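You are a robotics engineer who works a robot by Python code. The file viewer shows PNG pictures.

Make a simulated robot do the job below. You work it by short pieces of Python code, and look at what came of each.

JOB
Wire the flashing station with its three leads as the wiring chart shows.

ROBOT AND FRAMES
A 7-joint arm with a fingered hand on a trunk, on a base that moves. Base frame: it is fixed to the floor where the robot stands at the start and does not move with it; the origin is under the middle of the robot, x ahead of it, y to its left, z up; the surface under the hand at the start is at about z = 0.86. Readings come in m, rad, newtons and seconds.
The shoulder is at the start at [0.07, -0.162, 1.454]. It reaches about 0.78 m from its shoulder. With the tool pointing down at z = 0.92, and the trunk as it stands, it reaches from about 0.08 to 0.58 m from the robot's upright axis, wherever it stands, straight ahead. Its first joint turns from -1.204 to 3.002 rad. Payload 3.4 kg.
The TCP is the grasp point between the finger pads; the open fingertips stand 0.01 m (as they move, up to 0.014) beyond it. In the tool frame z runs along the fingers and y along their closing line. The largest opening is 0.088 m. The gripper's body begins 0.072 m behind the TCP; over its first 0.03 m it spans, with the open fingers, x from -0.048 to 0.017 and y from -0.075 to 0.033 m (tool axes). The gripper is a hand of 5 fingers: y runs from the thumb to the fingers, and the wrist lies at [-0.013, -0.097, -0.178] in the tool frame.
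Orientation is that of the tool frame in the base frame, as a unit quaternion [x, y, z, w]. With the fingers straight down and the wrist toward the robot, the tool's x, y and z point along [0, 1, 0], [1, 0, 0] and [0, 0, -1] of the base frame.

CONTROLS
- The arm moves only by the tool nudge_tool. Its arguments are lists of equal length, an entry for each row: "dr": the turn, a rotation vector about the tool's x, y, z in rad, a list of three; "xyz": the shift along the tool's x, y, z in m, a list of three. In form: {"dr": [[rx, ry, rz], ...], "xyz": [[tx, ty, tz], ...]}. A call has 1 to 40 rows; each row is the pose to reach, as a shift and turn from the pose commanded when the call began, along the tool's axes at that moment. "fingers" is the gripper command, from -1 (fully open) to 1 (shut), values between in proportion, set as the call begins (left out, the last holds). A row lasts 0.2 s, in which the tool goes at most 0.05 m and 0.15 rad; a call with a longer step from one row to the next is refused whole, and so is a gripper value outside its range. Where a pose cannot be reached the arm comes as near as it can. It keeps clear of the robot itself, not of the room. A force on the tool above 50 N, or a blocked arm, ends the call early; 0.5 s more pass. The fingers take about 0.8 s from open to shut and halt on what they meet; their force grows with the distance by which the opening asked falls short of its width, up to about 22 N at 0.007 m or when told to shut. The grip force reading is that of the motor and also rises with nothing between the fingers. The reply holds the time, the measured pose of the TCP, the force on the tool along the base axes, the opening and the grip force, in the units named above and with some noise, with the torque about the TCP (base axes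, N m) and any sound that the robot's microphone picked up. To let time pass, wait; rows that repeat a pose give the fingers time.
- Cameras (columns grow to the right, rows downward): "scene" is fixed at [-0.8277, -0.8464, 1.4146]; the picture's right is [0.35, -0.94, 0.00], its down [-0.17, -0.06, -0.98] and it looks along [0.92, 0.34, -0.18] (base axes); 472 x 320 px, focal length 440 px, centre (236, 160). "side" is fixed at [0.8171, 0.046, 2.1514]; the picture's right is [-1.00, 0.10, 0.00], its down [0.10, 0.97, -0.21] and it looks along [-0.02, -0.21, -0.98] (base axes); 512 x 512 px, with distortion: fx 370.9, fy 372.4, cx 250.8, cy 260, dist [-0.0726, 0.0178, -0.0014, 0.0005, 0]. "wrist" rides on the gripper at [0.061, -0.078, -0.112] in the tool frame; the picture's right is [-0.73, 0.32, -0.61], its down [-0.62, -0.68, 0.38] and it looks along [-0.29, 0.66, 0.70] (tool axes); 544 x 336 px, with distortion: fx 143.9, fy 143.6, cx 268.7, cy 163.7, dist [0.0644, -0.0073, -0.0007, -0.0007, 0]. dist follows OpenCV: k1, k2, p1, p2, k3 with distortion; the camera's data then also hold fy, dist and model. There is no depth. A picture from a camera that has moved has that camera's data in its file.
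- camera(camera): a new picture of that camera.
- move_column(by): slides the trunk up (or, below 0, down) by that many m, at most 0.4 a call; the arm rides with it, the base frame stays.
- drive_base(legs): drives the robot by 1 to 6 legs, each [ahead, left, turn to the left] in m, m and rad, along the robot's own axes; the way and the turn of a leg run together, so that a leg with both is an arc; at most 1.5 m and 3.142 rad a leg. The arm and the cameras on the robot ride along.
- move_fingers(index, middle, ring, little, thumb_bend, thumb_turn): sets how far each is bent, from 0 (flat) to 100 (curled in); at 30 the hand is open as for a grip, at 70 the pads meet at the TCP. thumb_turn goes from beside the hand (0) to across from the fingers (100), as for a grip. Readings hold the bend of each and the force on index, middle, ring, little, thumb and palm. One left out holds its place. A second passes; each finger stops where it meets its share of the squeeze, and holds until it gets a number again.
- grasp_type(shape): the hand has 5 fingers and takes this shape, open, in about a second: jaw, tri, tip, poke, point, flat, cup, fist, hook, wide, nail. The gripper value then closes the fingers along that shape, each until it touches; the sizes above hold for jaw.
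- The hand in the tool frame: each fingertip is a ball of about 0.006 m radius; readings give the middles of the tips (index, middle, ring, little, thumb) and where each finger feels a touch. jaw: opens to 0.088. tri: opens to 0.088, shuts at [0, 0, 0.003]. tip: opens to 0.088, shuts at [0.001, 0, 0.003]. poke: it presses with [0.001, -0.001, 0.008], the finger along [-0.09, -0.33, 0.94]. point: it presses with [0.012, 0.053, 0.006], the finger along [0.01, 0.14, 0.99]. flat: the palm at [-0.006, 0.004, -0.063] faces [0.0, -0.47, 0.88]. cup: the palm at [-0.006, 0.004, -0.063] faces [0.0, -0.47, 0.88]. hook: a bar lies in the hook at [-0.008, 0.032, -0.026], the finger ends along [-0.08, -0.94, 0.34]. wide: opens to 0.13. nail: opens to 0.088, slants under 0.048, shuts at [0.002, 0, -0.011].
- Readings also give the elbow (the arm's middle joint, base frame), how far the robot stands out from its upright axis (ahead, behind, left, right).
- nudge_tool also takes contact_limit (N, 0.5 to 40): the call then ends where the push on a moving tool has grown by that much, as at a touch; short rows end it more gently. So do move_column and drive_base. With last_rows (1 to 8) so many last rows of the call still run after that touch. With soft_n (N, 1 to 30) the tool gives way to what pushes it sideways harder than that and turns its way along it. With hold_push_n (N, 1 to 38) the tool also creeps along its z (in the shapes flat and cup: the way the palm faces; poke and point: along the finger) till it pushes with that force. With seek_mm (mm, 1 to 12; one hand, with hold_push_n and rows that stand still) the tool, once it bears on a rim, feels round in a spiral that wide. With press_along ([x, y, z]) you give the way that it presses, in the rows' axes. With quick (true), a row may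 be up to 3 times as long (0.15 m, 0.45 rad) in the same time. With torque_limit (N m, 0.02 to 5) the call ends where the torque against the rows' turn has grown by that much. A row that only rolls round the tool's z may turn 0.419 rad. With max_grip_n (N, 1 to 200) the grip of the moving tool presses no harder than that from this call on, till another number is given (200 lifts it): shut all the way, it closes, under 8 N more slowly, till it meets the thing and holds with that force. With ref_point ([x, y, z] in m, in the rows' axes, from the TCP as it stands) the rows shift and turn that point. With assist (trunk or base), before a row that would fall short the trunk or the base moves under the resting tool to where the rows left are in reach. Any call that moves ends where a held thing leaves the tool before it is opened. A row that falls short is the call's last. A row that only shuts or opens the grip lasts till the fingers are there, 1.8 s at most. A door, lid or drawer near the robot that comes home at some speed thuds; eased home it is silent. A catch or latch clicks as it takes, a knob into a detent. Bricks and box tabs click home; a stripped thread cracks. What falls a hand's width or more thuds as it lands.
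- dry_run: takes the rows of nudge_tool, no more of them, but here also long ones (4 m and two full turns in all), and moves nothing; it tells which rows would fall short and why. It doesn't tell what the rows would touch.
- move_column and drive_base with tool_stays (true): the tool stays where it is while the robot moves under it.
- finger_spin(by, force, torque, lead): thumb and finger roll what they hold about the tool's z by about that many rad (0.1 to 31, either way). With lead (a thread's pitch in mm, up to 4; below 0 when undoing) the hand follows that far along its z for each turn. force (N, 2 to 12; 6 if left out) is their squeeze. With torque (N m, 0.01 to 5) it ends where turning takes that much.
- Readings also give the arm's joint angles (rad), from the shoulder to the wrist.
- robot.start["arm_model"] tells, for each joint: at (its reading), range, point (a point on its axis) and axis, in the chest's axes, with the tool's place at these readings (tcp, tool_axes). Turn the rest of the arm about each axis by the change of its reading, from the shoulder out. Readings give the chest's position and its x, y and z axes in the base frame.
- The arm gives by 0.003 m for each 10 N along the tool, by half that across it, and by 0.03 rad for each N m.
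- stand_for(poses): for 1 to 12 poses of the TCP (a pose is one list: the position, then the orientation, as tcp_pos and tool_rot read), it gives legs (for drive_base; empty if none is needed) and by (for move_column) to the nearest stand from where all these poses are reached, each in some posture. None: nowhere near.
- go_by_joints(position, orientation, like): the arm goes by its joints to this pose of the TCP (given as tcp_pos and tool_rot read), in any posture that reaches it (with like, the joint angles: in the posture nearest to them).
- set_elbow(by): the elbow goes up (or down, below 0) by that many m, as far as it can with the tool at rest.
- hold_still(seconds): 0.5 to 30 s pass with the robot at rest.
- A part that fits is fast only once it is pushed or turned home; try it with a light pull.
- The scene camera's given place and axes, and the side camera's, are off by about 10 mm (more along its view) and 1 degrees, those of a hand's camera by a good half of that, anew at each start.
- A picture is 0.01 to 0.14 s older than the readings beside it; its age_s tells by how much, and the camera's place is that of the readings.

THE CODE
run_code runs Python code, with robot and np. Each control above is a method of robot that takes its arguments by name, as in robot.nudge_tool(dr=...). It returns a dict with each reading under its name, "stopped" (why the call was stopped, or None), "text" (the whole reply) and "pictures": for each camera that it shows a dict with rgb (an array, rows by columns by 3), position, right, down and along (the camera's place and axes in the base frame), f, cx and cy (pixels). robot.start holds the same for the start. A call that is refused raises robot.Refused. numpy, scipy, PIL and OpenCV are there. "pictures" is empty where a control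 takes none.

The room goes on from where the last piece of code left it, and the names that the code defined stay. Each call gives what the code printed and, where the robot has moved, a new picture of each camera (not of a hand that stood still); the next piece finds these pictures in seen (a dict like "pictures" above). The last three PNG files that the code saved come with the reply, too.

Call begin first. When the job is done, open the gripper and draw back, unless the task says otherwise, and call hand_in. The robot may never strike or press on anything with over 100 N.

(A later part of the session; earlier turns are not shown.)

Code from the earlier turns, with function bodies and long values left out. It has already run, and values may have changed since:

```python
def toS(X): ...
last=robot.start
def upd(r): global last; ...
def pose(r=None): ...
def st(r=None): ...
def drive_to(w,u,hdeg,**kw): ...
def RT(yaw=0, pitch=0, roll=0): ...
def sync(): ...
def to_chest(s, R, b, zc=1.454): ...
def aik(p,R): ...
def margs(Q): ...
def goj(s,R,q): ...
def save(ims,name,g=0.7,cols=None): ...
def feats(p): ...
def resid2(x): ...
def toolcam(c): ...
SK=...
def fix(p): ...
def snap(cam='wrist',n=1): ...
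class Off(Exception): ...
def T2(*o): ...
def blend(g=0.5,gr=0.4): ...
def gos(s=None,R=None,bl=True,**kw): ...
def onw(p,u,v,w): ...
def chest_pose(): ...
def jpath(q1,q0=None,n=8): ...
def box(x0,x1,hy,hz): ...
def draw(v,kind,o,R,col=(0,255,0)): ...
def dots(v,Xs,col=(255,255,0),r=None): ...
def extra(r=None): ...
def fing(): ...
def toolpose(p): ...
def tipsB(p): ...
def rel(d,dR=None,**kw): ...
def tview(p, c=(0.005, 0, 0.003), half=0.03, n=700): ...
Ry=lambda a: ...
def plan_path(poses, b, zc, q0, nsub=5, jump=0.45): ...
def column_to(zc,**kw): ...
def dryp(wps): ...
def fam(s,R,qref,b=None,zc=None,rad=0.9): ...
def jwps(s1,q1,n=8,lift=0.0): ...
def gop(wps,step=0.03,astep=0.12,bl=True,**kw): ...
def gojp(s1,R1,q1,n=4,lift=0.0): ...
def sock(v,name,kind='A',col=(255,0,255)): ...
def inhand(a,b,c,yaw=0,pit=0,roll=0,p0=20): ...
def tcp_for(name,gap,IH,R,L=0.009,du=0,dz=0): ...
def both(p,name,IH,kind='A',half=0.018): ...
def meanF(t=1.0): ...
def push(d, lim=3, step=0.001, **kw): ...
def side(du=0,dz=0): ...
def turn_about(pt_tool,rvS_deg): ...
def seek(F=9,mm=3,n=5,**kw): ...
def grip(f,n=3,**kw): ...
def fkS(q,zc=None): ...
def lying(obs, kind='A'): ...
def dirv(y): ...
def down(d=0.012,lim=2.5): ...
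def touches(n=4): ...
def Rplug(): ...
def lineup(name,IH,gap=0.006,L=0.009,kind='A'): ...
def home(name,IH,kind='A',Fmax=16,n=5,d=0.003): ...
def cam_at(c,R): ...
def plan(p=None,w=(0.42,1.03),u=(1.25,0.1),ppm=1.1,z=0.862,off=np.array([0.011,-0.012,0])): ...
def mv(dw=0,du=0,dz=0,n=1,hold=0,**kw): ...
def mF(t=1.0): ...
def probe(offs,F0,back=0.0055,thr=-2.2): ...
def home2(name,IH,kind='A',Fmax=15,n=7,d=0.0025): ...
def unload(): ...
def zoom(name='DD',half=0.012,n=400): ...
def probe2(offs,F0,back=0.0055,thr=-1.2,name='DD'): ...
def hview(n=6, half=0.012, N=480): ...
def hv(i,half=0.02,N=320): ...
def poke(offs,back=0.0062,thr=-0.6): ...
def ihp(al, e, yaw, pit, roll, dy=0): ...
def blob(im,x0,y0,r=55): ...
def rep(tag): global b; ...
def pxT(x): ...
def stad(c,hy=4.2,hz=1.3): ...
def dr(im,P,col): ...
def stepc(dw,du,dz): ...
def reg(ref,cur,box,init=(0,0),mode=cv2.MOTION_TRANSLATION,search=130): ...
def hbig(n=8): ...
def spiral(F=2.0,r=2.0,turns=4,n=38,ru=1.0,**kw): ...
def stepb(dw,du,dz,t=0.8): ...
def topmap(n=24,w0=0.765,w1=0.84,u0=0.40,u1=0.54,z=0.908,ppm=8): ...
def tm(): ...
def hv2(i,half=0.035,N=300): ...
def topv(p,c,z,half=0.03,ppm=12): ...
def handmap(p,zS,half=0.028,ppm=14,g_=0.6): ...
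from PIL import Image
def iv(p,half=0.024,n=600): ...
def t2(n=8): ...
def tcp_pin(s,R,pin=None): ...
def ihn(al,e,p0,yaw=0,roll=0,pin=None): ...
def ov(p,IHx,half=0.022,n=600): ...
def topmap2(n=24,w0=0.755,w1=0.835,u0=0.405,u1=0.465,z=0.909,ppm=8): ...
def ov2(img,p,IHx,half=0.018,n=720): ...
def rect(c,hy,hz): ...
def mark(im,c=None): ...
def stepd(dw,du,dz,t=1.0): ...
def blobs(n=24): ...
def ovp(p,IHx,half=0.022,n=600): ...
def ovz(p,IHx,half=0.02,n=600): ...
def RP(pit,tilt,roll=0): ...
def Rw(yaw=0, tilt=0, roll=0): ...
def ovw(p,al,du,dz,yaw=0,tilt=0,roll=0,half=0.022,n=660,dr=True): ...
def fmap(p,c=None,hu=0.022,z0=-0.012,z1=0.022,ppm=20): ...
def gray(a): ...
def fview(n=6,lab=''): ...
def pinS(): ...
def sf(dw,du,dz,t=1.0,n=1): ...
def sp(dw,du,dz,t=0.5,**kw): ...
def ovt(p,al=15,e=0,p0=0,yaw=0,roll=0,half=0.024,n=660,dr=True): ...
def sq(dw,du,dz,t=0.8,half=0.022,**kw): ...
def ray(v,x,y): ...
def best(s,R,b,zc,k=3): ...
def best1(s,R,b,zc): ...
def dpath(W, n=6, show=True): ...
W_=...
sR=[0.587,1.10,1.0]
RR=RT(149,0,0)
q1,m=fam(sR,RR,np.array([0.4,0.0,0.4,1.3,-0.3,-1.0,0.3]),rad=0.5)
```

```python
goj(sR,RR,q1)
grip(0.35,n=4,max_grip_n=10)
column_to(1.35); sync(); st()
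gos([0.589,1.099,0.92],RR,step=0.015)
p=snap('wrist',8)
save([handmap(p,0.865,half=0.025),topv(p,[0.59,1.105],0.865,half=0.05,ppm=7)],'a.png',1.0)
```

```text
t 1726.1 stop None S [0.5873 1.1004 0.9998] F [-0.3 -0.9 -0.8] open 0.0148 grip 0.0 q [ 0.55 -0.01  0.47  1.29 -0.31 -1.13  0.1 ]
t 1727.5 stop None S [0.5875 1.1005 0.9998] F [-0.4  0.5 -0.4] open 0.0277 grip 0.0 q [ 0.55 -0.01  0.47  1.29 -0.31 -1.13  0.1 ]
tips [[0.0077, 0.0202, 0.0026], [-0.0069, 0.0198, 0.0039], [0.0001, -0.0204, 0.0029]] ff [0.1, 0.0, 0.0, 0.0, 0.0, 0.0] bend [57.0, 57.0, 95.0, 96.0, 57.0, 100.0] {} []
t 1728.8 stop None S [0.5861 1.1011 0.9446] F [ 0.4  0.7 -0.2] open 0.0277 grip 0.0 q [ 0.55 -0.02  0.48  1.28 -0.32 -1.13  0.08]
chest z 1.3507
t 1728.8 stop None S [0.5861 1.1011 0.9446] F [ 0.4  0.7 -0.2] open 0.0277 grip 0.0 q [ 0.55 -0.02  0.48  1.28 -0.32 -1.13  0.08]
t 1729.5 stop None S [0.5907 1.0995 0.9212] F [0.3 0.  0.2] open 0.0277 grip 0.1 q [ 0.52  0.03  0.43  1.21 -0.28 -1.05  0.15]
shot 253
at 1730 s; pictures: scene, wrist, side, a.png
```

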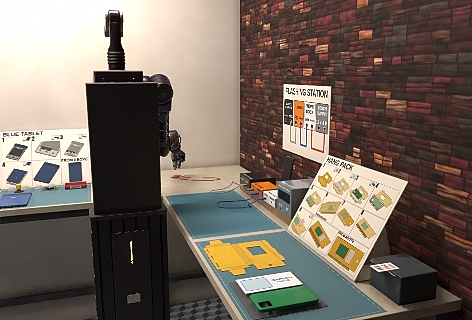

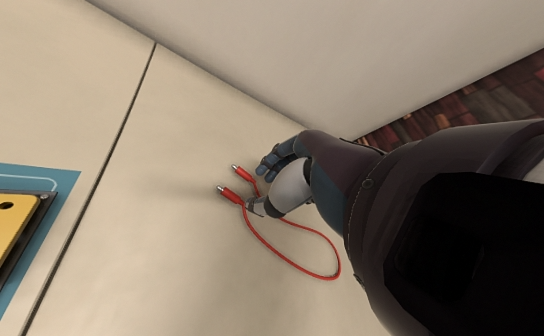

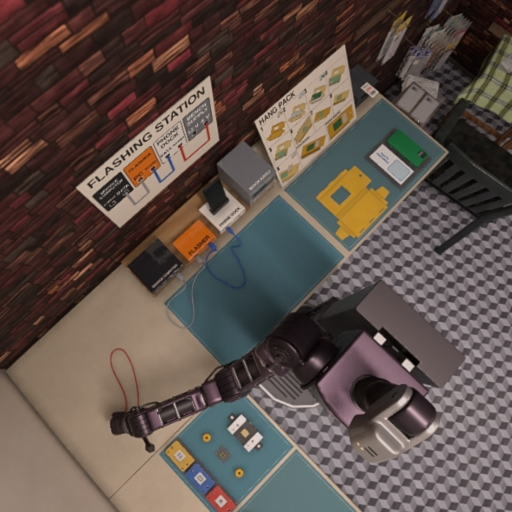

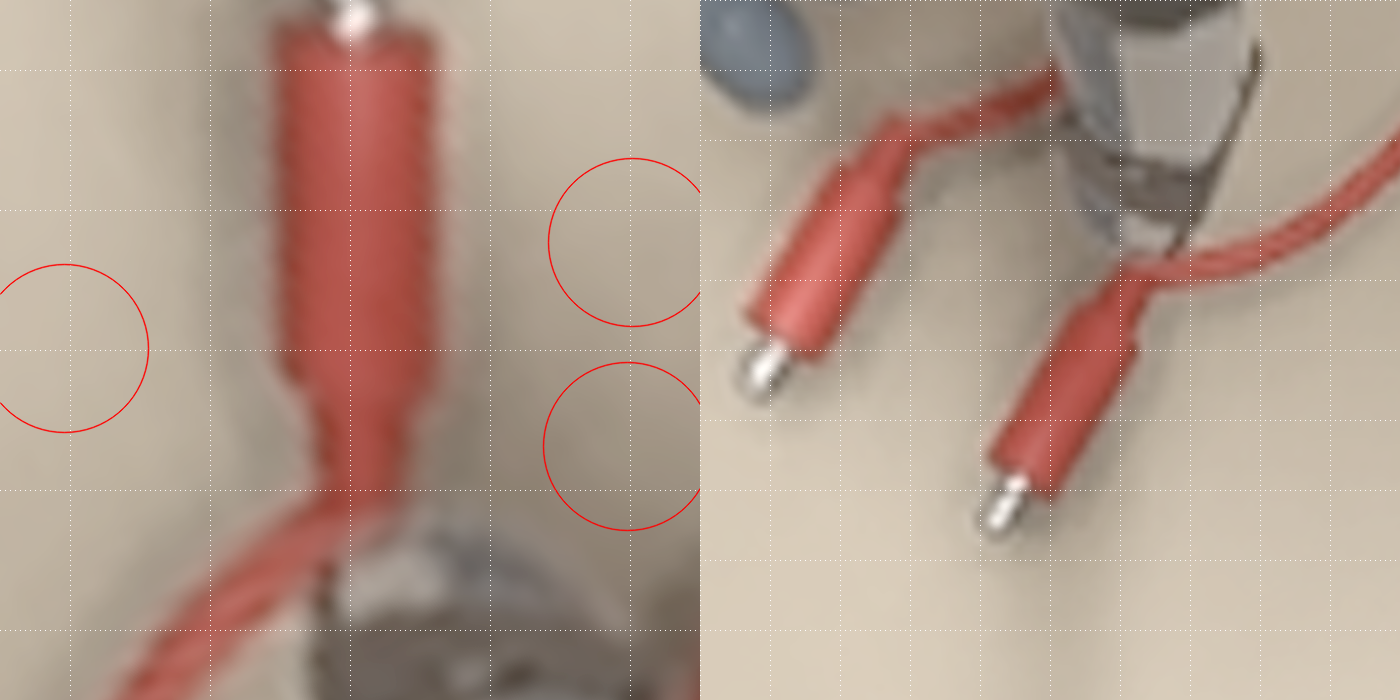

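```python
ex=np.array([np.cos(np.radians(149)),np.sin(np.radians(149)),0]); ey=np.array([ex[1],-ex[0],0])
s=np.array([0.5907,1.0995,0.88])+0.0053*ex-0.0008*ey
RR=RT(149,2,0)
gos(s,RR,step=0.008)
p=snap('wrist',8)
save([handmap(p,0.865,half=0.028)],'a.png',1.0)
```

```text
t 1731.1 stop None S [0.5853 1.0996 0.8812] F [-1.6 -0.1  0.3] open 0.0277 grip 0.0 q [ 0.48  0.14  0.24  1.05 -0.16 -0.92  0.34]
shot 254
at 1731 s; pictures: scene, wrist, side, a.png
```

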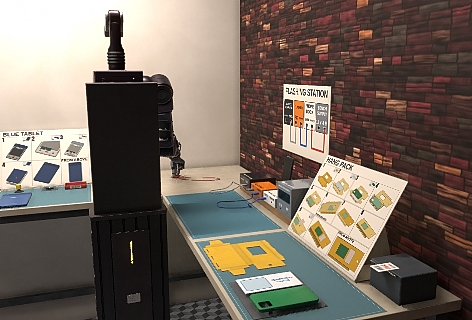

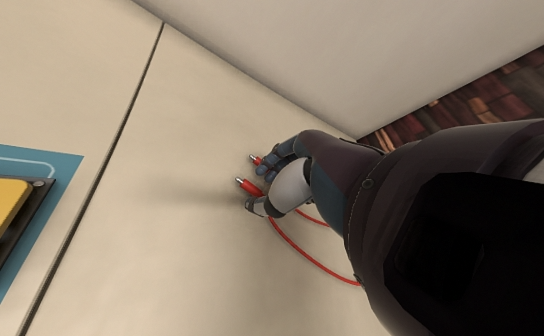

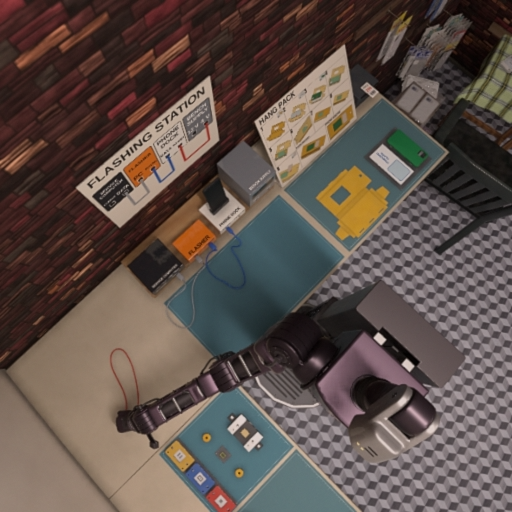

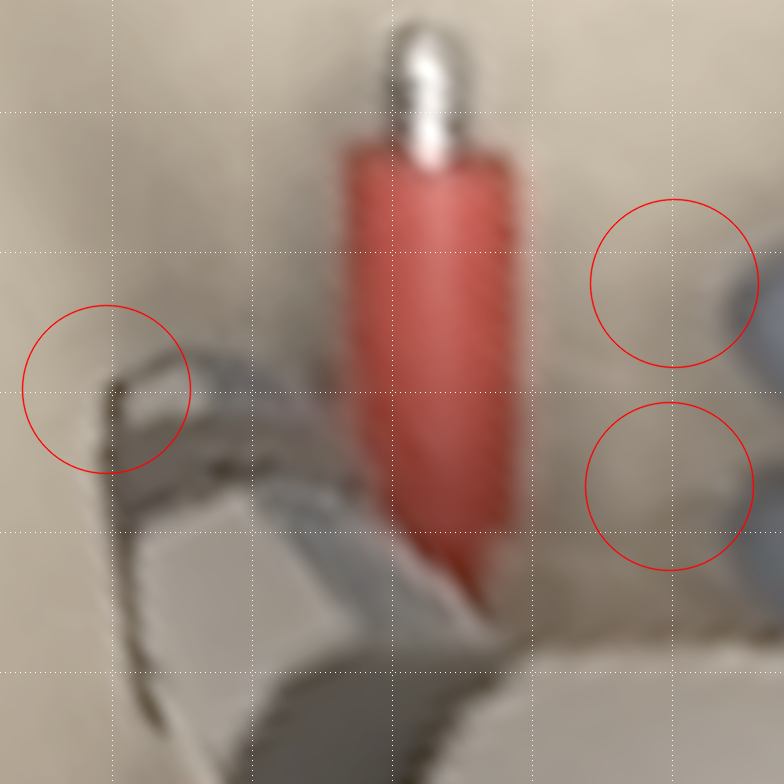

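```python
d=0.0012*ey; mv(d[0],d[1],-0.004,n=1)
down(0.012,2.0)
p=snap('wrist',6); h1=handmap(p,0.865,half=0.025)
grip(1.0,n=4,max_grip_n=9)
upd(robot.hold_still(seconds=1.0)); fing()
mv(0,0,0.02,n=4)
touches(4)
p=snap('wrist',8); h2=handmap(p,toS(pose()[0])[2]-0.004,half=0.025)
save([h1,h2],'a.png',1.0)
```

```text
t 1733.3 stop stopped in row 6: the force on the tool changed by as much as was asked; the commanded pose now lies on the row's line, as far along as the tool got S [0.5869 1.1008 0.8702] F [-0.1  0.8  0.1] open 0.0279 grip 0.0 q [ 0.49  0.19  0.14  0.99 -0.11 -0.88  0.42]
shot 255
t 1736.2 stop None S [0.5869 1.1008 0.8705] F [0.3 0.1 3.4] open 0.0049 grip 9.5 q [ 0.49  0.2   0.14  0.98 -0.11 -0.88  0.42]
tips [[0.0064, 0.007, 0.0042], [-0.0089, 0.0061, 0.0031], [-0.0001, -0.0108, 0.0023]] ff [4.6, 4.8, 0.0, 0.1, 9.4, 0.0] bend [69.0, 70.0, 100.0, 100.0, 65.0, 100.0] {'touch': [[0.0069, 0.003, 0.0045], [-0.0078, 0.0031, 0.0045], None, None, [-0.0002, -0.0086, 0.0041]]} []
tips [[0.0064, 0.007, 0.0042], [-0.0089, 0.0061, 0.0031], [-0.0001, -0.0108, 0.0023]] ff [4.5, 4.7, 0.0, 0.0, 9.3, 0.1] bend [69.0, 70.0, 100.0, 100.0, 65.0, 100.0] {'touch': [[0.0074, 0.0035, 0.004], [-0.0076, 0.0016, 0.0038], None, None, [0.0005, -0.0082, 0.0037]]} []
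touch [[6.8, 3.1, 3.8], [-8.0, 2.6, 4.4], [0.2, -6.8, 4.5]] centres [[6.5, 6.5, 3.1], [-8.9, 6.1, 3.1], [-0.1, -10.8, 2.3]] y0 -2.0 slope 1.6 [4.0, 4.6, 0.0, 0.0, 8.1, 0.1]
shot 256
at 1740 s; pictures: scene, wrist, side, a.png
```

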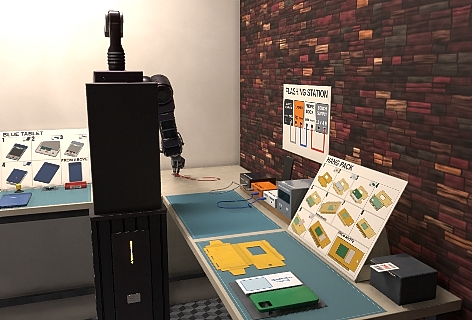

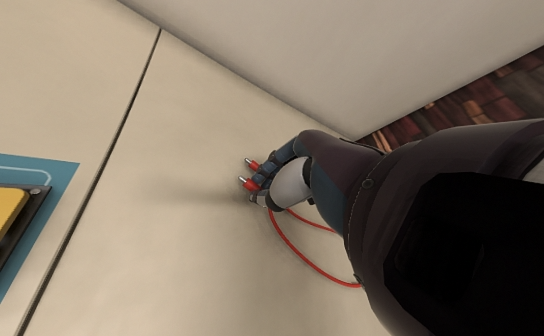

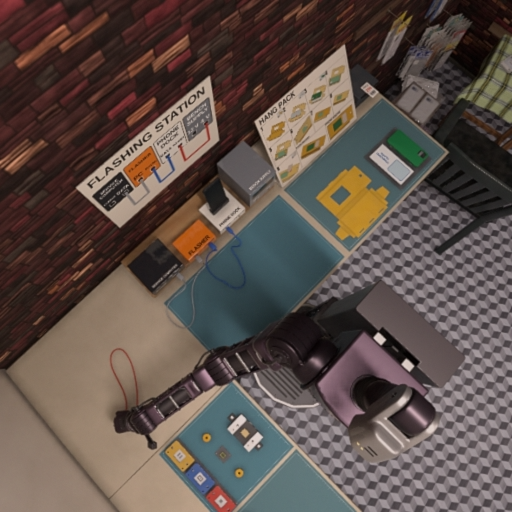

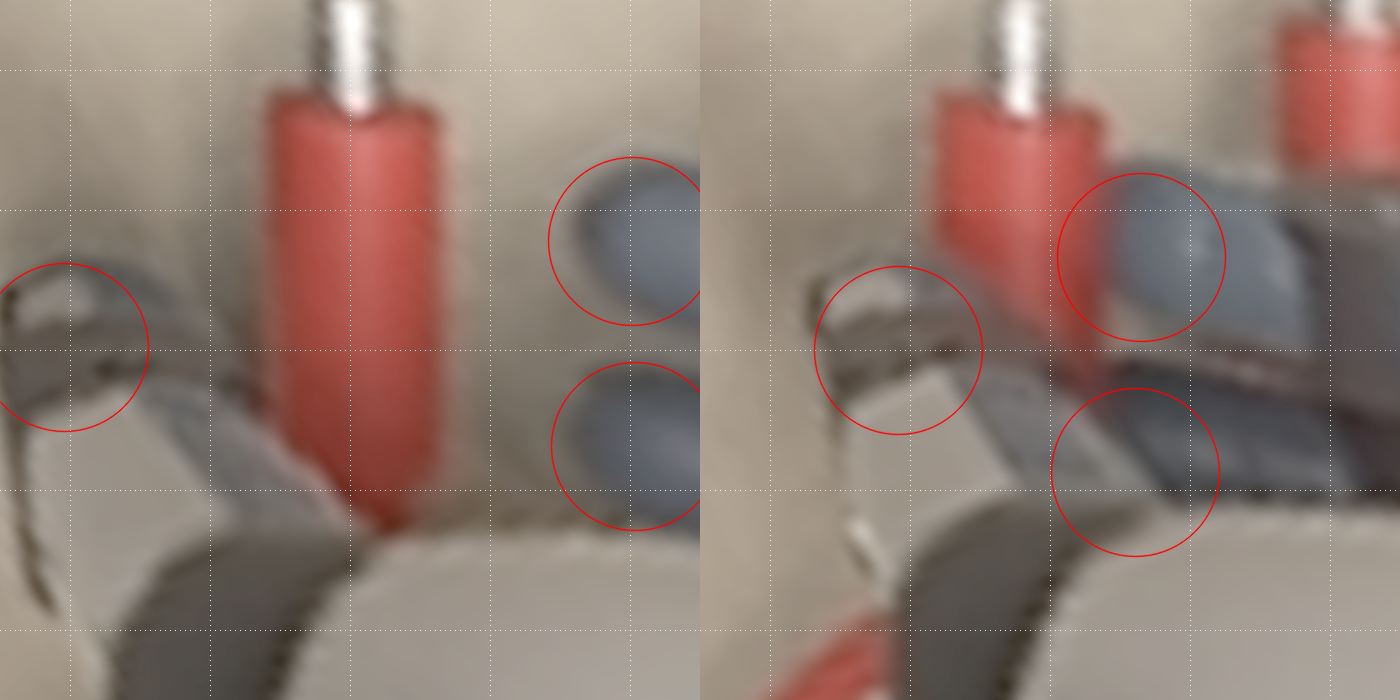

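```python
mv(0,0,-0.012,n=3)
down(0.012,2.0)
grip(0.76,n=4)
r=upd(robot.nudge_tool(dr=[[0,0,0]]*8,xyz=[[0,0,0]]*8,hold_push_n=4)); st(); fing()
r=upd(robot.nudge_tool(dr=[[0,0,0]]*8,xyz=[[0,0,0]]*8,hold_push_n=4,fingers=1.0,max_grip_n=6)); st(); fing()
sync(); mv(0,0,0.02,n=4)
touches(4)
p=snap('wrist',8); h2=handmap(p,toS(pose()[0])[2]-0.004,half=0.025)
save([h2],'a.png',1.0)
```

```text
t 1743.5 stop stopped in row 7: the force on the tool changed by as much as was asked; the commanded pose now lies on the row's line, as far along as the tool got S [0.5859 1.1025 0.8702] F [1.1 0.9 0. ] open 0.0039 grip 9.0 q [ 0.49  0.22  0.08  0.99 -0.08 -0.89  0.46]
t 1744.9 stop None S [0.5858 1.1026 0.8701] F [-0.1 -0.2 -0.2] open 0.0098 grip 0.0 q [ 0.49  0.22  0.08  0.99 -0.08 -0.89  0.46]
tips [[0.0082, 0.0114, 0.0029], [-0.0076, 0.0118, 0.0041], [0.0006, -0.013, 0.0028]] ff [0.0, 0.1, 0.0, 0.1, 0.2, 0.1] bend [65.0, 64.0, 97.0, 98.0, 66.0, 100.0] {} []
t 1746.8 stop None S [0.5855 1.1033 0.8689] F [0.9 0.  3.1] open 0.0114 grip 0.1 q [ 0.49  0.22  0.08  0.98 -0.09 -0.88  0.47]
tips [[0.0082, 0.0114, 0.0029], [-0.007, 0.0112, 0.0032], [-0.0006, -0.0117, 0.0025]] ff [0.1, 2.7, 0.0, 0.0, 1.0, 0.1] bend [65.0, 66.0, 96.0, 97.0, 65.0, 100.0] {'touch': [None, [-0.0116, 0.0088, 0.0089], None, None, [0.0035, -0.0141, 0.0099]]} []
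t 1748.8 stop None S [0.5853 1.1031 0.869 ] F [1.  0.2 4.4] open 0.0061 grip 5.7 q [ 0.49  0.22  0.08  0.98 -0.08 -0.88  0.47]
tips [[0.0084, 0.0076, 0.0027], [-0.0066, 0.0093, 0.003], [0.0002, -0.0113, 0.0032]] ff [2.8, 4.1, 0.0, 0.1, 8.1, 0.0] bend [67.0, 68.0, 100.0, 100.0, 67.0, 100.0] {'touch': [[0.0078, 0.004, 0.0034], [-0.0077, 0.0049, 0.005], None, None, [0.0013, -0.0078, 0.0054]]} []
touch [[8.1, 4.0, 4.2], [-6.9, 3.8, 4.5], [1.2, -6.1, 3.1]] centres [[8.4, 7.6, 2.7], [-7.1, 8.6, 2.7], [0.7, -11.1, 2.1]] y0 -1.1 slope 0.7 [2.9, 2.8, 0.1, 0.1, 5.8, 0.0]
shot 257
at 1752 s; pictures: scene, wrist, side, a.png
```

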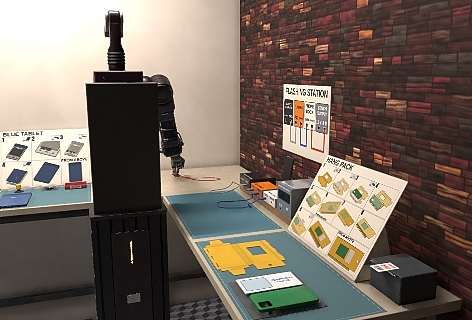

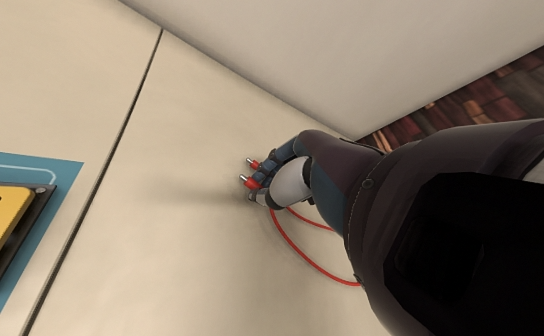

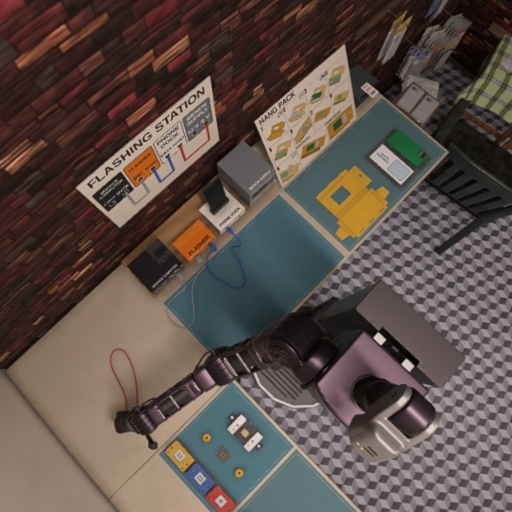

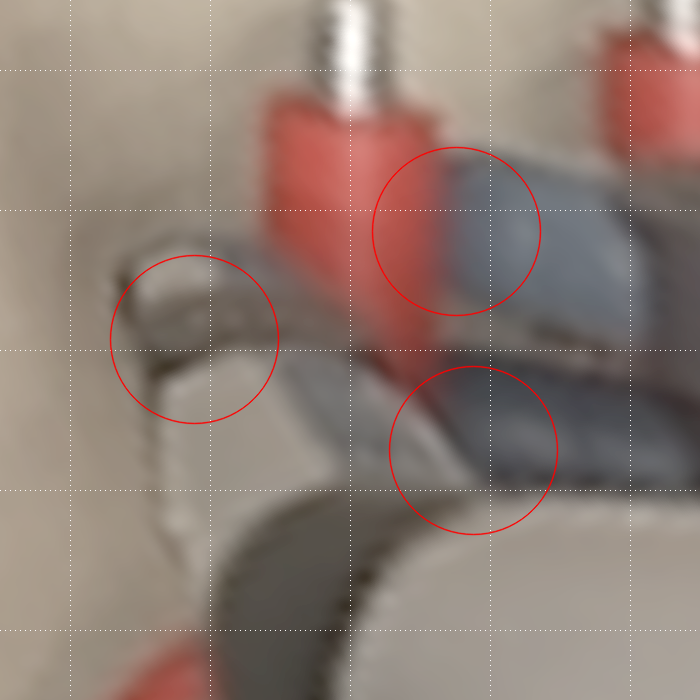

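```python
column_to(1.43); sync()
gos([0.575,1.02,0.97],RT(138,2,0),step=0.015,astep=0.07)
drive_to(0.26,0.32,90); sync(); st(); fing()
Image.fromarray(plan()).save('a.png')
```

```text
t 1753.6 stop None S [0.5855 1.1014 0.9688] F [ 0.8 -0.4 -0.5] open 0.0058 grip 6.3 q [ 0.47  0.23  0.08  1.08 -0.07 -0.96  0.45]
chest z 1.4307
t 1755.4 stop None S [0.5753 1.0209 0.973 ] F [0.3 0.5 0.5] open 0.0048 grip 6.3 q [ 0.19  0.21  0.07  1.52 -0.18 -1.19  0.72]
base [ 0.261  0.324 90.292] None
t 1757.7 stop None S [0.5667 0.8272 0.9735] F [-0.4 -0.7  0.5] open 0.0064 grip 5.7 q [ 0.19  0.22  0.07  1.52 -0.18 -1.19  0.72]
tips [[0.0078, 0.0094, 0.0044], [-0.0073, 0.0088, 0.0027], [0.0012, -0.0104, 0.0024]] ff [3.2, 3.4, 0.0, 0.1, 6.5, 0.0] bend [66.0, 67.0, 100.0, 100.0, 66.0, 100.0] {'touch': [[0.0082, 0.0051, 0.0035], [-0.0075, 0.0054, 0.0043], None, None, [0.0014, -0.0062, 0.0031]]} []
at 1758 s; pictures: scene, wrist, side, a.png
```

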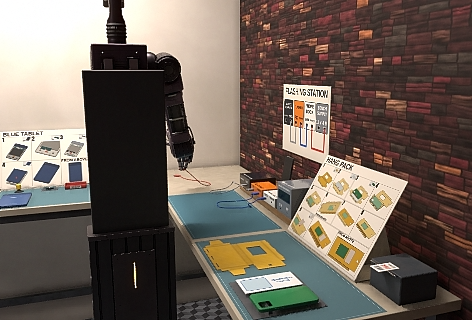

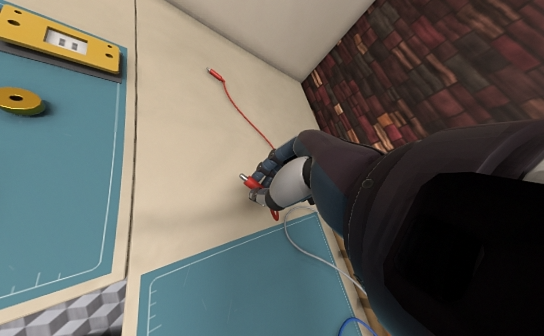

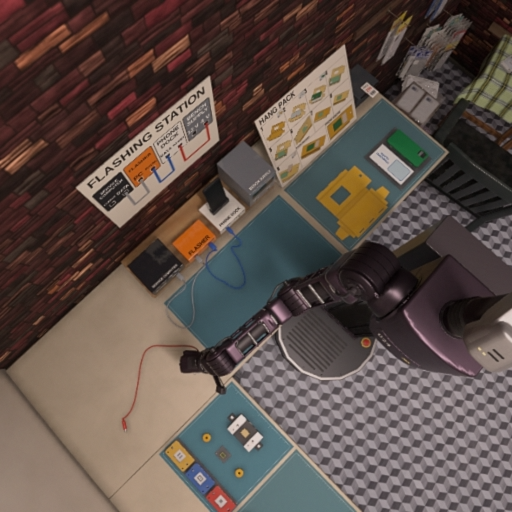

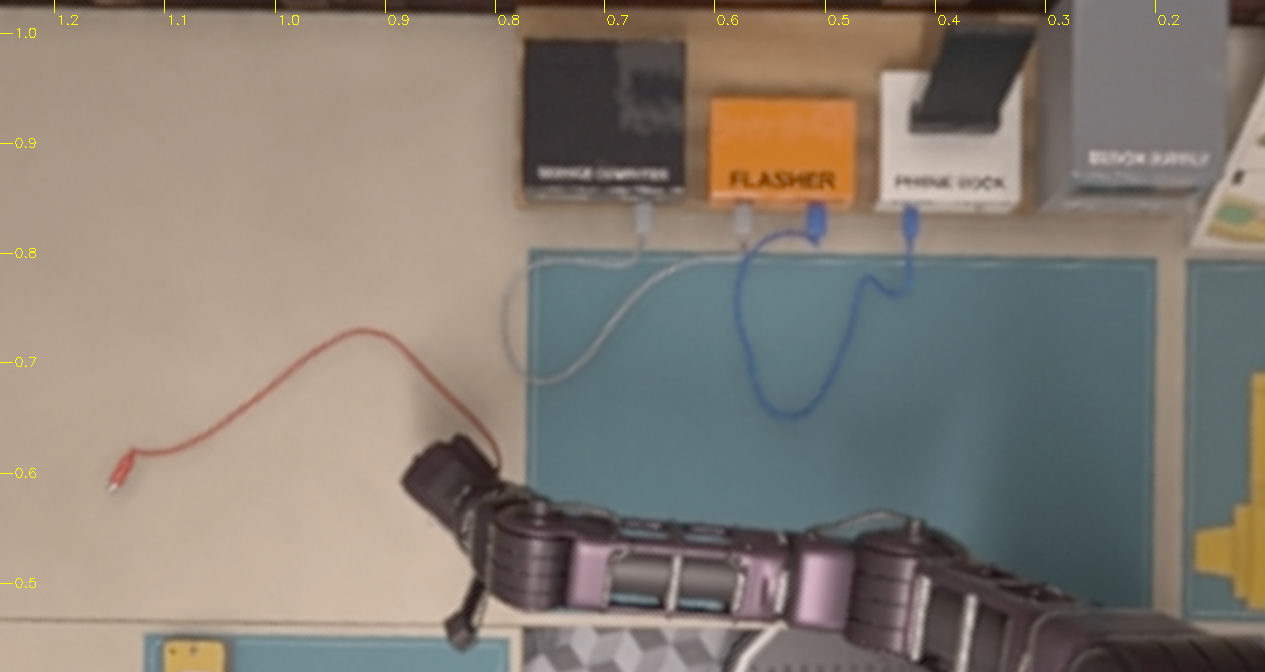

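```python
drive_to(0.26,0.12,90); sync(); st()
drive_to(0.15,0.12,90,tool_stays=True); sync(); st()
gos([0.57,0.58,0.97],RT(105,2,0),step=0.015,astep=0.07)
drive_to(0.09,0.05,90,tool_stays=True); sync(); st()
gos([0.57,0.40,0.97],RT(70,2,0),step=0.015,astep=0.07); fing()
Image.fromarray(plan()).save('a.png')
```

```text
base [ 0.254  0.128 89.891] None
t 1759.7 stop None S [0.5673 0.6245 0.9725] F [0.7 0.2 0. ] open 0.0065 grip 6.2 q [ 0.19  0.21  0.07  1.52 -0.18 -1.19  0.72]
base [ 0.147  0.119 89.891] None
t 1762.4 stop None S [0.5653 0.6254 0.9721] F [0.2 0.6 0.8] open 0.0063 grip 5.9 q [ 0.26  0.39  0.17  1.28  0.03 -1.04  0.57]
t 1764.7 stop None S [0.5687 0.58   0.9703] F [-0.6  0.6  0.4] open 0.0063 grip 6.1 q [ 0.25  0.22  0.29  1.38 -0.39 -1.3   1.04]
base [ 0.093  0.048 90.063] None
t 1767.3 stop None S [0.5652 0.5823 0.9708] F [-0.2  0.3  0.5] open 0.0062 grip 6.2 q [ 0.6   0.35  0.26  0.77 -0.41 -1.05  1.07]
t 1770.9 stop None S [0.5708 0.3992 0.969 ] F [0.3 0.1 0.5] open 0.0062 grip 6.1 q [ 0.27  0.06  0.76  1.47 -0.72 -1.41  1.17]
tips [[0.0072, 0.0083, 0.0038], [-0.0066, 0.0086, 0.003], [0.0007, -0.0098, 0.0018]] ff [3.3, 2.6, 0.0, 0.0, 5.4, 0.0] bend [67.0, 68.0, 100.0, 100.0, 66.0, 100.0] {'touch': [[0.0068, 0.0041, 0.004], [-0.0062, 0.0042, 0.0045], None, None, [-0.0002, -0.0068, 0.004]]} []
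at 1771 s; pictures: scene, wrist, side, a.png
```

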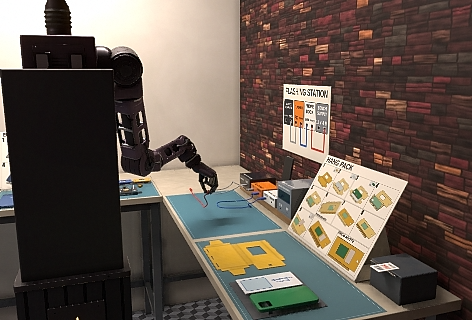

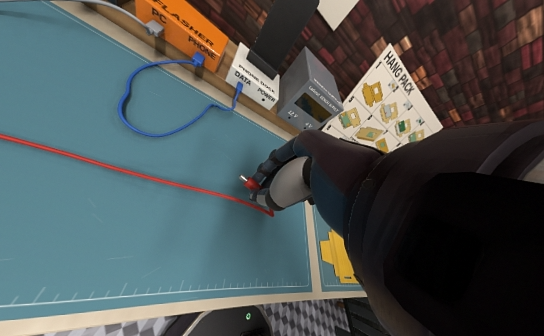

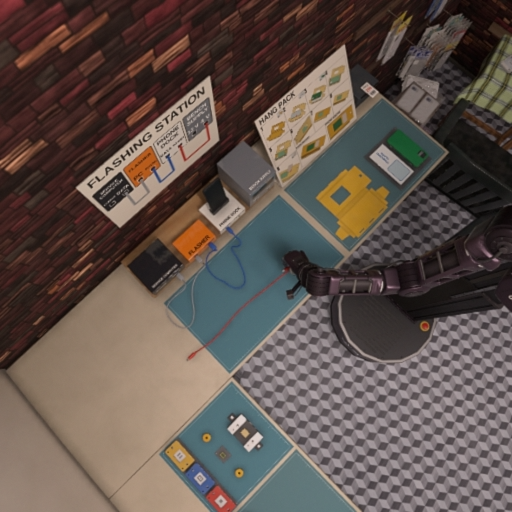

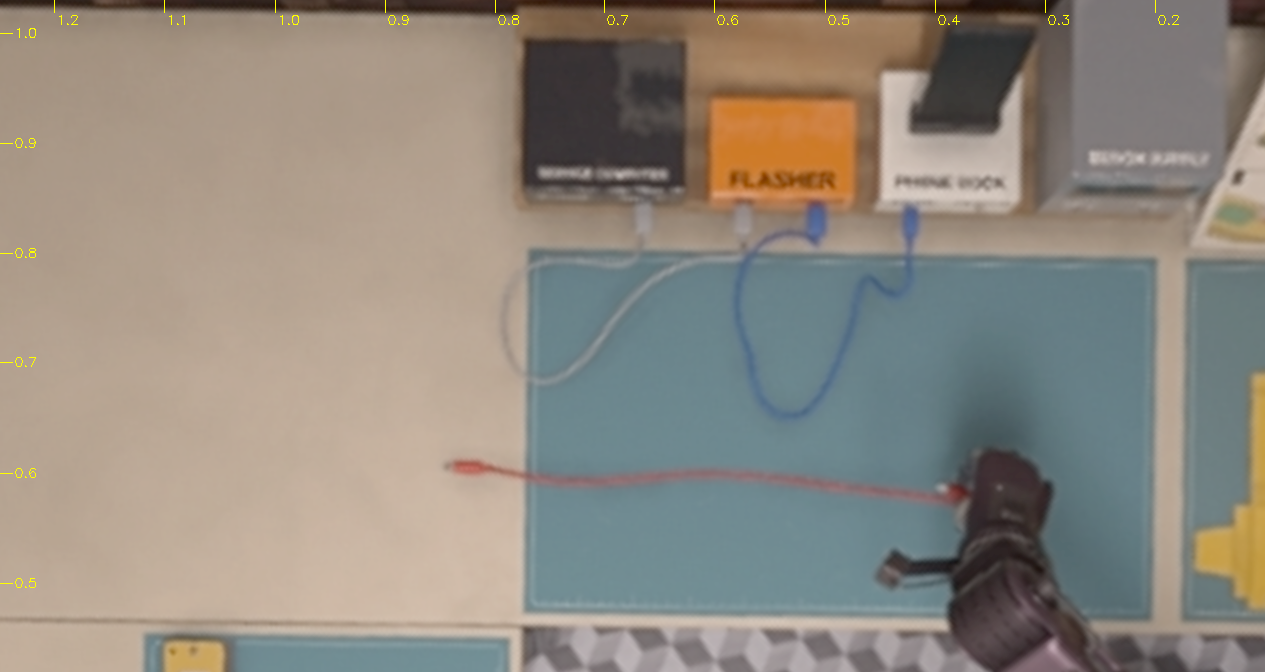

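```python
print(toS(last['elbow']))
upd(robot.set_elbow(by=0.08)); sync(); st(); print(toS(last['elbow']))
gos([0.60,0.33,0.96],RT(55,2,0),step=0.015,astep=0.07)
drive_to(0.09,-0.10,90); sync(); st(); fing()
Image.fromarray(plan()).save('a.png')
```

```text
[0.2927 0.2207 1.1398]
t 1772.3 stop None S [0.5712 0.4002 0.9704] F [ 0.6 -0.  -0.4] open 0.0063 grip 6.6 q [ 0.81 -0.18  1.57  1.48 -1.22 -0.84  0.74]
[0.2273 0.3459 1.2167]
t 1774.0 stop None S [0.6009 0.3289 0.9617] F [ 0.2 -1.  -0.6] open 0.0039 grip 6.5 q [ 0.91 -0.06  1.84  1.48 -1.36 -0.74  0.83]
base [ 0.086 -0.093 90.006] None
t 1776.0 stop None S [0.5972 0.182  0.9629] F [-0.4  0.1  0.3] open 0.0043 grip 6.5 q [ 0.91 -0.06  1.84  1.49 -1.35 -0.74  0.83]
tips [[0.0077, 0.0074, 0.0044], [-0.0066, 0.0086, 0.003], [-0.0004, -0.0097, 0.0031]] ff [2.6, 2.7, 0.0, 0.1, 5.1, 0.0] bend [67.0, 68.0, 100.0, 100.0, 67.0, 100.0] {'touch': [[0.0082, 0.0041, 0.0051], [-0.0081, 0.004, 0.0045], None, None, [0.0001, -0.0057, 0.0046]]} []
at 1776 s; pictures: scene, wrist, side, a.png
```

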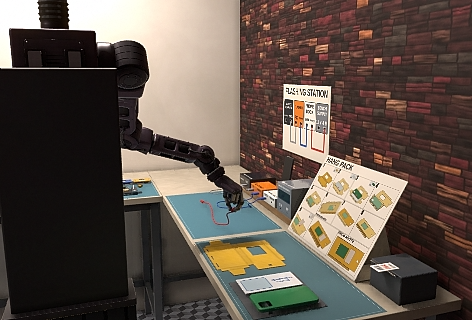

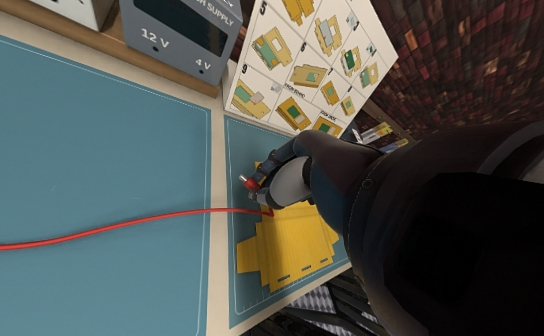

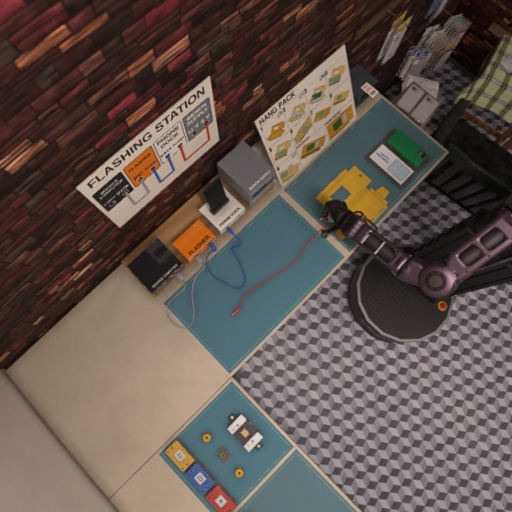

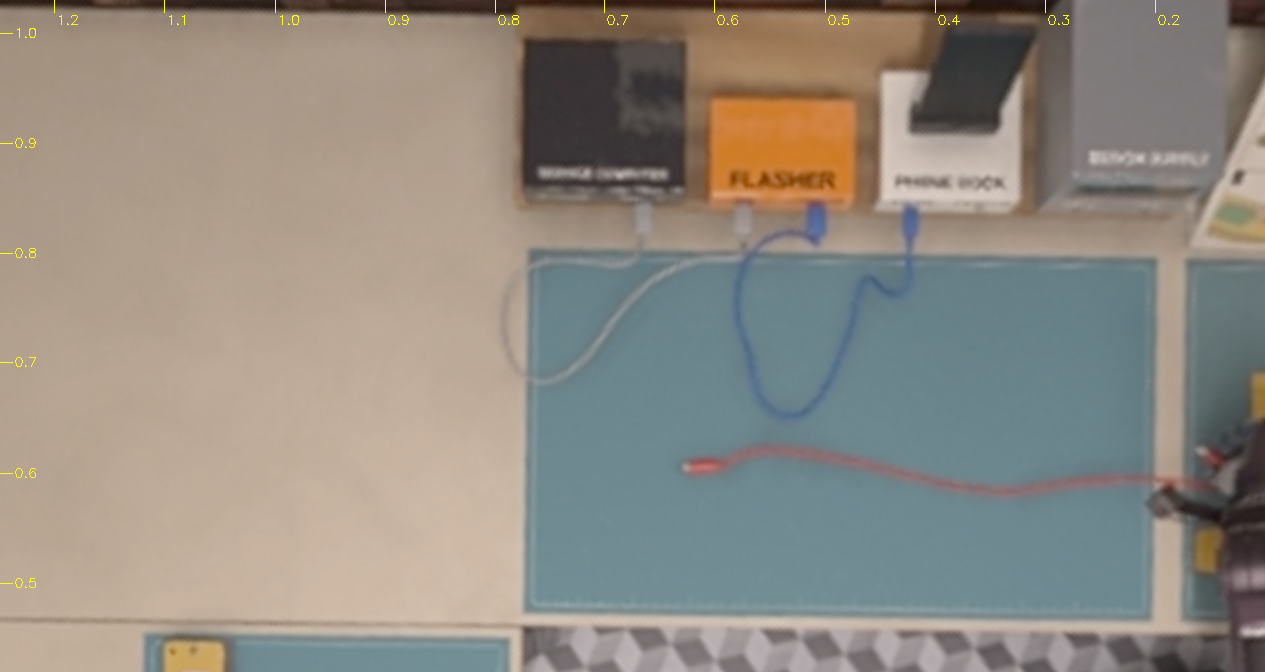

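```python
kw2=dict(step=0.012,astep=0.06)
gos([0.64,0.23,0.955],RT(38,2,0),**kw2)
drive_to(0.15,0.04,90,tool_stays=True); sync(); st()
gos([0.70,0.23,0.945],RT(15,2,0),**kw2)
drive_to(0.21,0.17,90,tool_stays=True); sync(); st()
gos([0.745,0.227,0.935],RT(-0.7,2,0),**kw2)
drive_to(0.24,0.25,90,tool_stays=True); sync(); st(); fing()
print(toS(last['elbow']))
p=snap('wrist',8)
Image.fromarray(plan()).save('a.png'); save([fmap(p,SK['4'],hu=0.08,z0=-0.03,z1=0.04,ppm=8)],'b.png',0.7)
```

```text
t 1777.6 stop None S [0.6415 0.2318 0.9519] F [0.3 0.4 0.2] open 0.0045 grip 6.5 q [ 0.89  0.22  1.71  0.89 -1.71 -1.03  1.55]
base [ 0.156  0.038 90.121] None
t 1781.4 stop None S [0.6424 0.2343 0.9544] F [-0.1 -0.1  0.8] open 0.0044 grip 5.9 q [ 0.88 -0.06  1.96  1.63 -1.32 -0.79  0.93]
OFF 0.0066 0.045 stopped in row 7: the held thing left the tool; the commanded pose is now the measured one []
t 1783.4 stop stopped in row 7: the held thing left the tool; the commanded pose is now the measured one S [0.6935 0.2295 0.9463] F [ 0.2 -0.2 -0.8] open 0.0 grip 5.9 q [ 0.85  0.2   1.92  1.25 -1.6  -1.01  1.46]
Traceback (most recent call last):
  File "code259", line 5, in <module>
    gos([0.70,0.23,0.945],RT(15,2,0),**kw2)
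    ~~~^^^^^^^^^^^^^^^^^^^^^^^^^^^^^^^^^^^^
  File "code23", line 10, in gos
    if np.linalg.norm(cmd[0]-p)>0.01 or r['stopped']: raise Off('short')
                                                      ^^^^^^^^^^^^^^^^^^
Off: short
at 1783 s; pictures: scene, wrist, side
```

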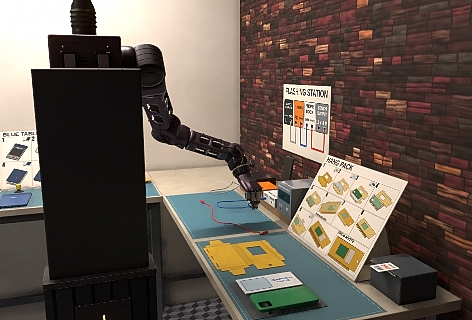

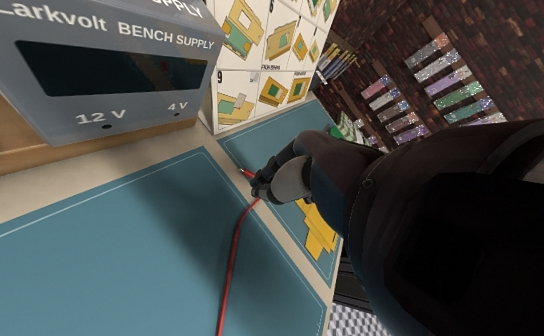

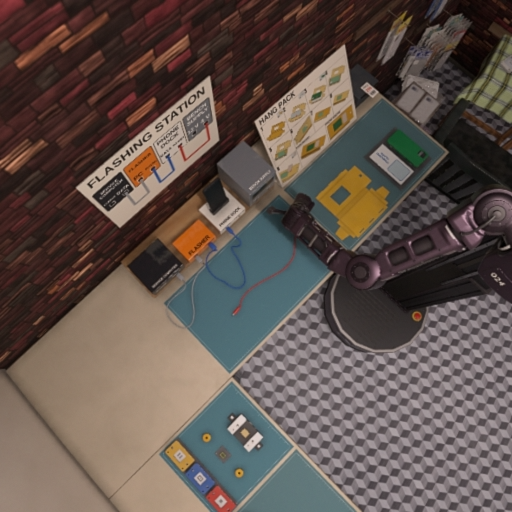

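```python
sync(); grip(0.35,n=4)
drive_to(0.21,0.17,90,tool_stays=True); sync(); st()
p=snap('wrist',8)
save([topv(p,[0.69,0.19],0.865,half=0.06,ppm=6)],'b.png',1.0)
Image.fromarray(plan(u=(0.8,-0.1))).save('a.png')
```

```text
t 1785.2 stop None S [0.6931 0.2295 0.9454] F [ 0.2 -0.3 -0.6] open 0.0269 grip 0.1 q [ 0.85  0.2   1.92  1.25 -1.6  -1.01  1.46]
tips [[0.0078, 0.0207, 0.0041], [-0.0067, 0.0196, 0.0043], [-0.0001, -0.0206, 0.0021]] ff [0.1, 0.1, 0.0, 0.0, 0.1, 0.0] bend [56.0, 57.0, 95.0, 96.0, 58.0, 100.0] {} []
base [ 0.206  0.174 90.063] None
t 1788.6 stop None S [0.6929 0.23   0.9447] F [0.  0.  0.2] open 0.0269 grip 0.0 q [ 0.76  0.09  2.13  1.71 -1.17 -0.88  0.92]
shot 258
at 1789 s; pictures: scene, wrist, side, b.png, a.png
```

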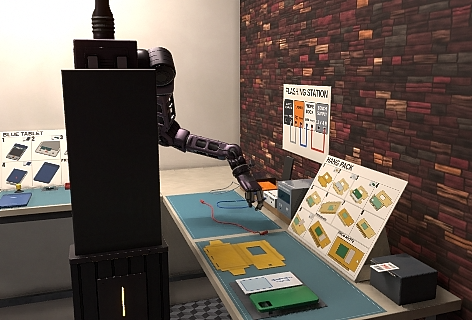

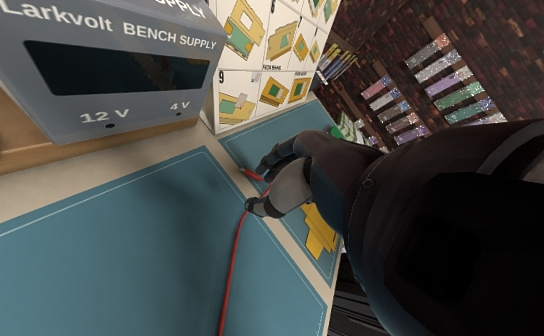

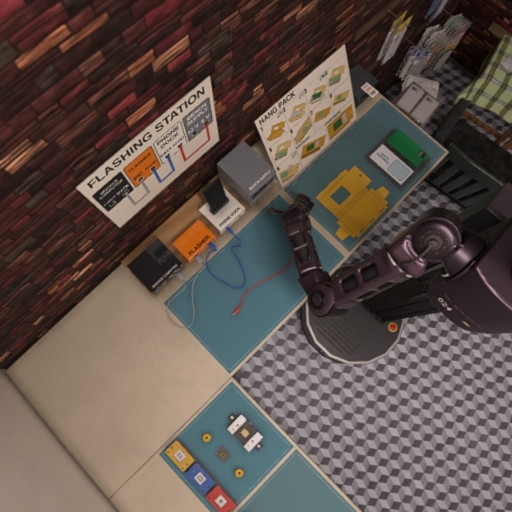

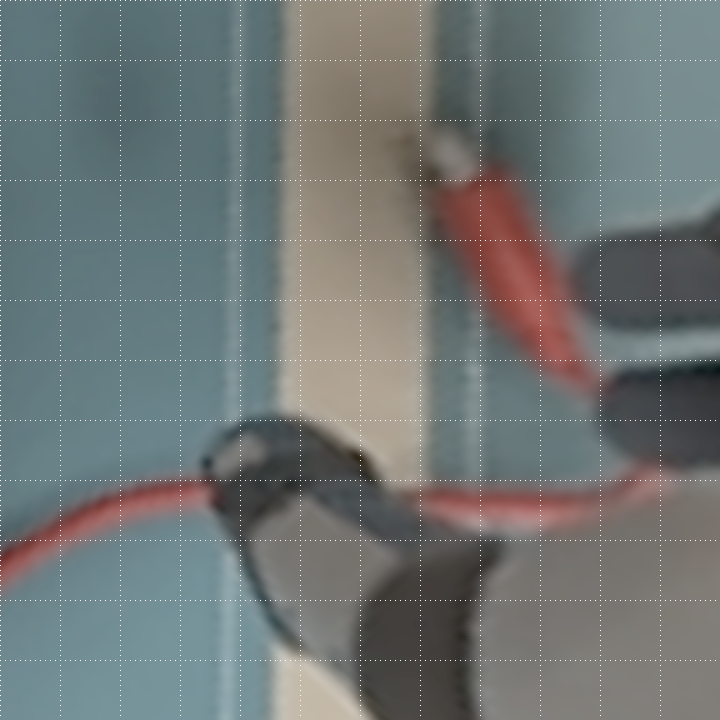

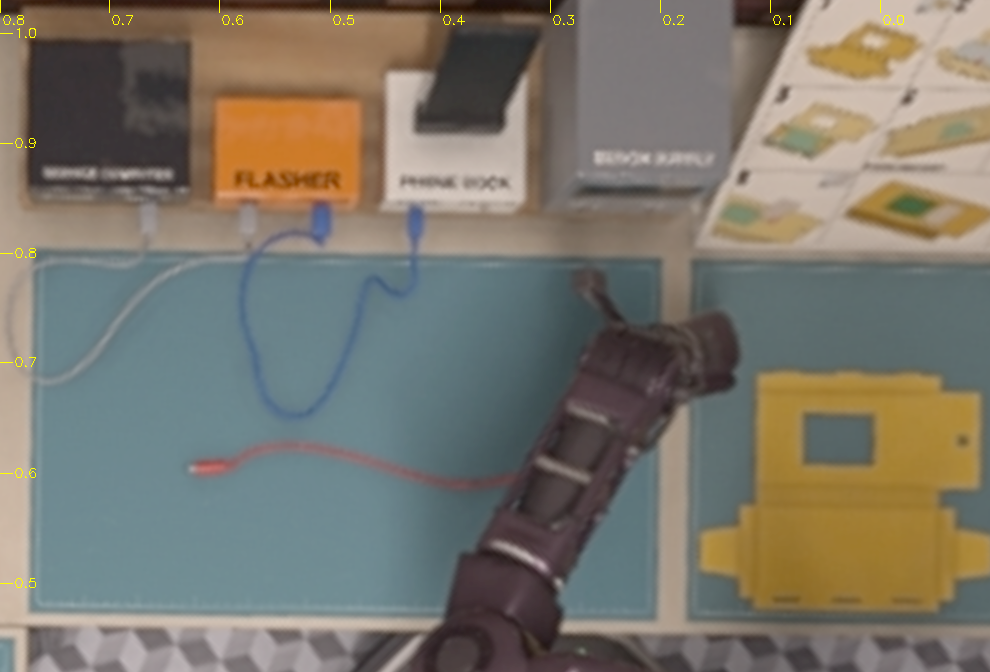

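```python
q0=np.array(last['joint angles'])
for b in ((0.21,0.17,90),(0.25,0.15,90),(0.25,0.22,90),(0.27,0.12,90),(0.24,0.22,75)):
  for zc in (1.36,1.42):
    o=[]
    for s,yaw in (([0.706,0.165,0.87],30),([0.76,0.227,0.91],0),([0.815,0.227,0.91],0)):
        q,m=fam(s,RT(yaw,3,0),np.array([0.6,0.3,2.1,1.3,-1.3,-1.0,1.2]),b=b,zc=zc,rad=0.6); o.append((None if q is None else q.round(1).tolist(),round(float(m),2)))
    print(b,zc,o)
```

```text
(0.21, 0.17, 90) 1.36 [([0.5, 0.1, 2.1, 1.7, -0.7, -0.9, 0.6], 0.46), ([0.9, 0.4, 2.2, 1.4, -1.6, -1.0, 1.3], 0.41), ([0.8, 0.6, 2.2, 1.1, -1.7, -1.0, 1.4], 0.39)]
(0.21, 0.17, 90) 1.42 [([0.4, 0.1, 2.1, 1.5, -0.8, -0.8, 0.8], 0.47), ([0.7, 0.4, 2.1, 1.2, -1.5, -1.0, 1.5], 0.41), ([0.6, 0.6, 2.2, 0.8, -1.6, -1.0, 1.7], 0.37)]
(0.25, 0.15, 90) 1.36 [([0.6, -0.0, 2.2, 1.9, -0.7, -0.9, 0.5], 0.38), ([0.9, 0.3, 2.1, 1.6, -1.5, -1.0, 1.3], 0.43), ([0.9, 0.5, 2.1, 1.3, -1.7, -1.0, 1.4], 0.42)]
(0.25, 0.15, 90) 1.42 [([0.5, -0.0, 2.2, 1.6, -0.8, -0.7, 0.7], 0.37), ([0.8, 0.3, 2.2, 1.4, -1.5, -1.0, 1.5], 0.41), ([0.7, 0.5, 2.2, 1.1, -1.7, -1.0, 1.6], 0.38)]
(0.25, 0.22, 90) 1.36 [([0.4, -0.0, 2.2, 1.8, -0.5, -1.0, 0.5], 0.38), ([0.8, 0.3, 2.2, 1.7, -1.3, -1.0, 1.1], 0.39), ([0.8, 0.5, 2.2, 1.4, -1.5, -1.0, 1.2], 0.38)]
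(0.25, 0.22, 90) 1.42 [([0.3, -0.0, 2.1, 1.6, -0.6, -0.8, 0.7], 0.36), ([0.6, 0.3, 2.2, 1.4, -1.3, -1.0, 1.3], 0.39), ([0.5, 0.5, 2.2, 1.1, -1.4, -1.0, 1.4], 0.39)]
(0.27, 0.12, 90) 1.36 [([0.7, -0.1, 2.2, 1.9, -0.8, -0.8, 0.5], 0.33), ([1.0, 0.2, 2.1, 1.6, -1.6, -1.0, 1.3], 0.45), ([1.0, 0.4, 2.1, 1.4, -1.7, -1.0, 1.4], 0.44)]
(0.27, 0.12, 90) 1.42 [([0.6, -0.1, 2.2, 1.6, -0.9, -0.7, 0.7], 0.34), ([0.8, 0.2, 2.2, 1.4, -1.6, -1.0, 1.5], 0.41), ([0.8, 0.4, 2.2, 1.1, -1.7, -1.0, 1.6], 0.39)]
(0.24, 0.22, 75) 1.36 [([0.7, -0.1, 2.2, 1.9, -0.6, -0.8, 0.2], 0.34), ([1.0, 0.1, 2.1, 1.6, -1.5, -0.9, 1.2], 0.5), ([1.0, 0.3, 2.1, 1.4, -1.7, -0.9, 1.3], 0.5)]
(0.24, 0.22, 75) 1.42 [([0.6, -0.1, 2.2, 1.6, -0.7, -0.6, 0.4], 0.34), ([0.8, 0.1, 2.0, 1.4, -1.5, -0.9, 1.4], 0.49), ([0.8, 0.3, 2.0, 1.1, -1.6, -0.9, 1.5], 0.48)]
at 1789 s; pictures: none, as the robot has not moved
```

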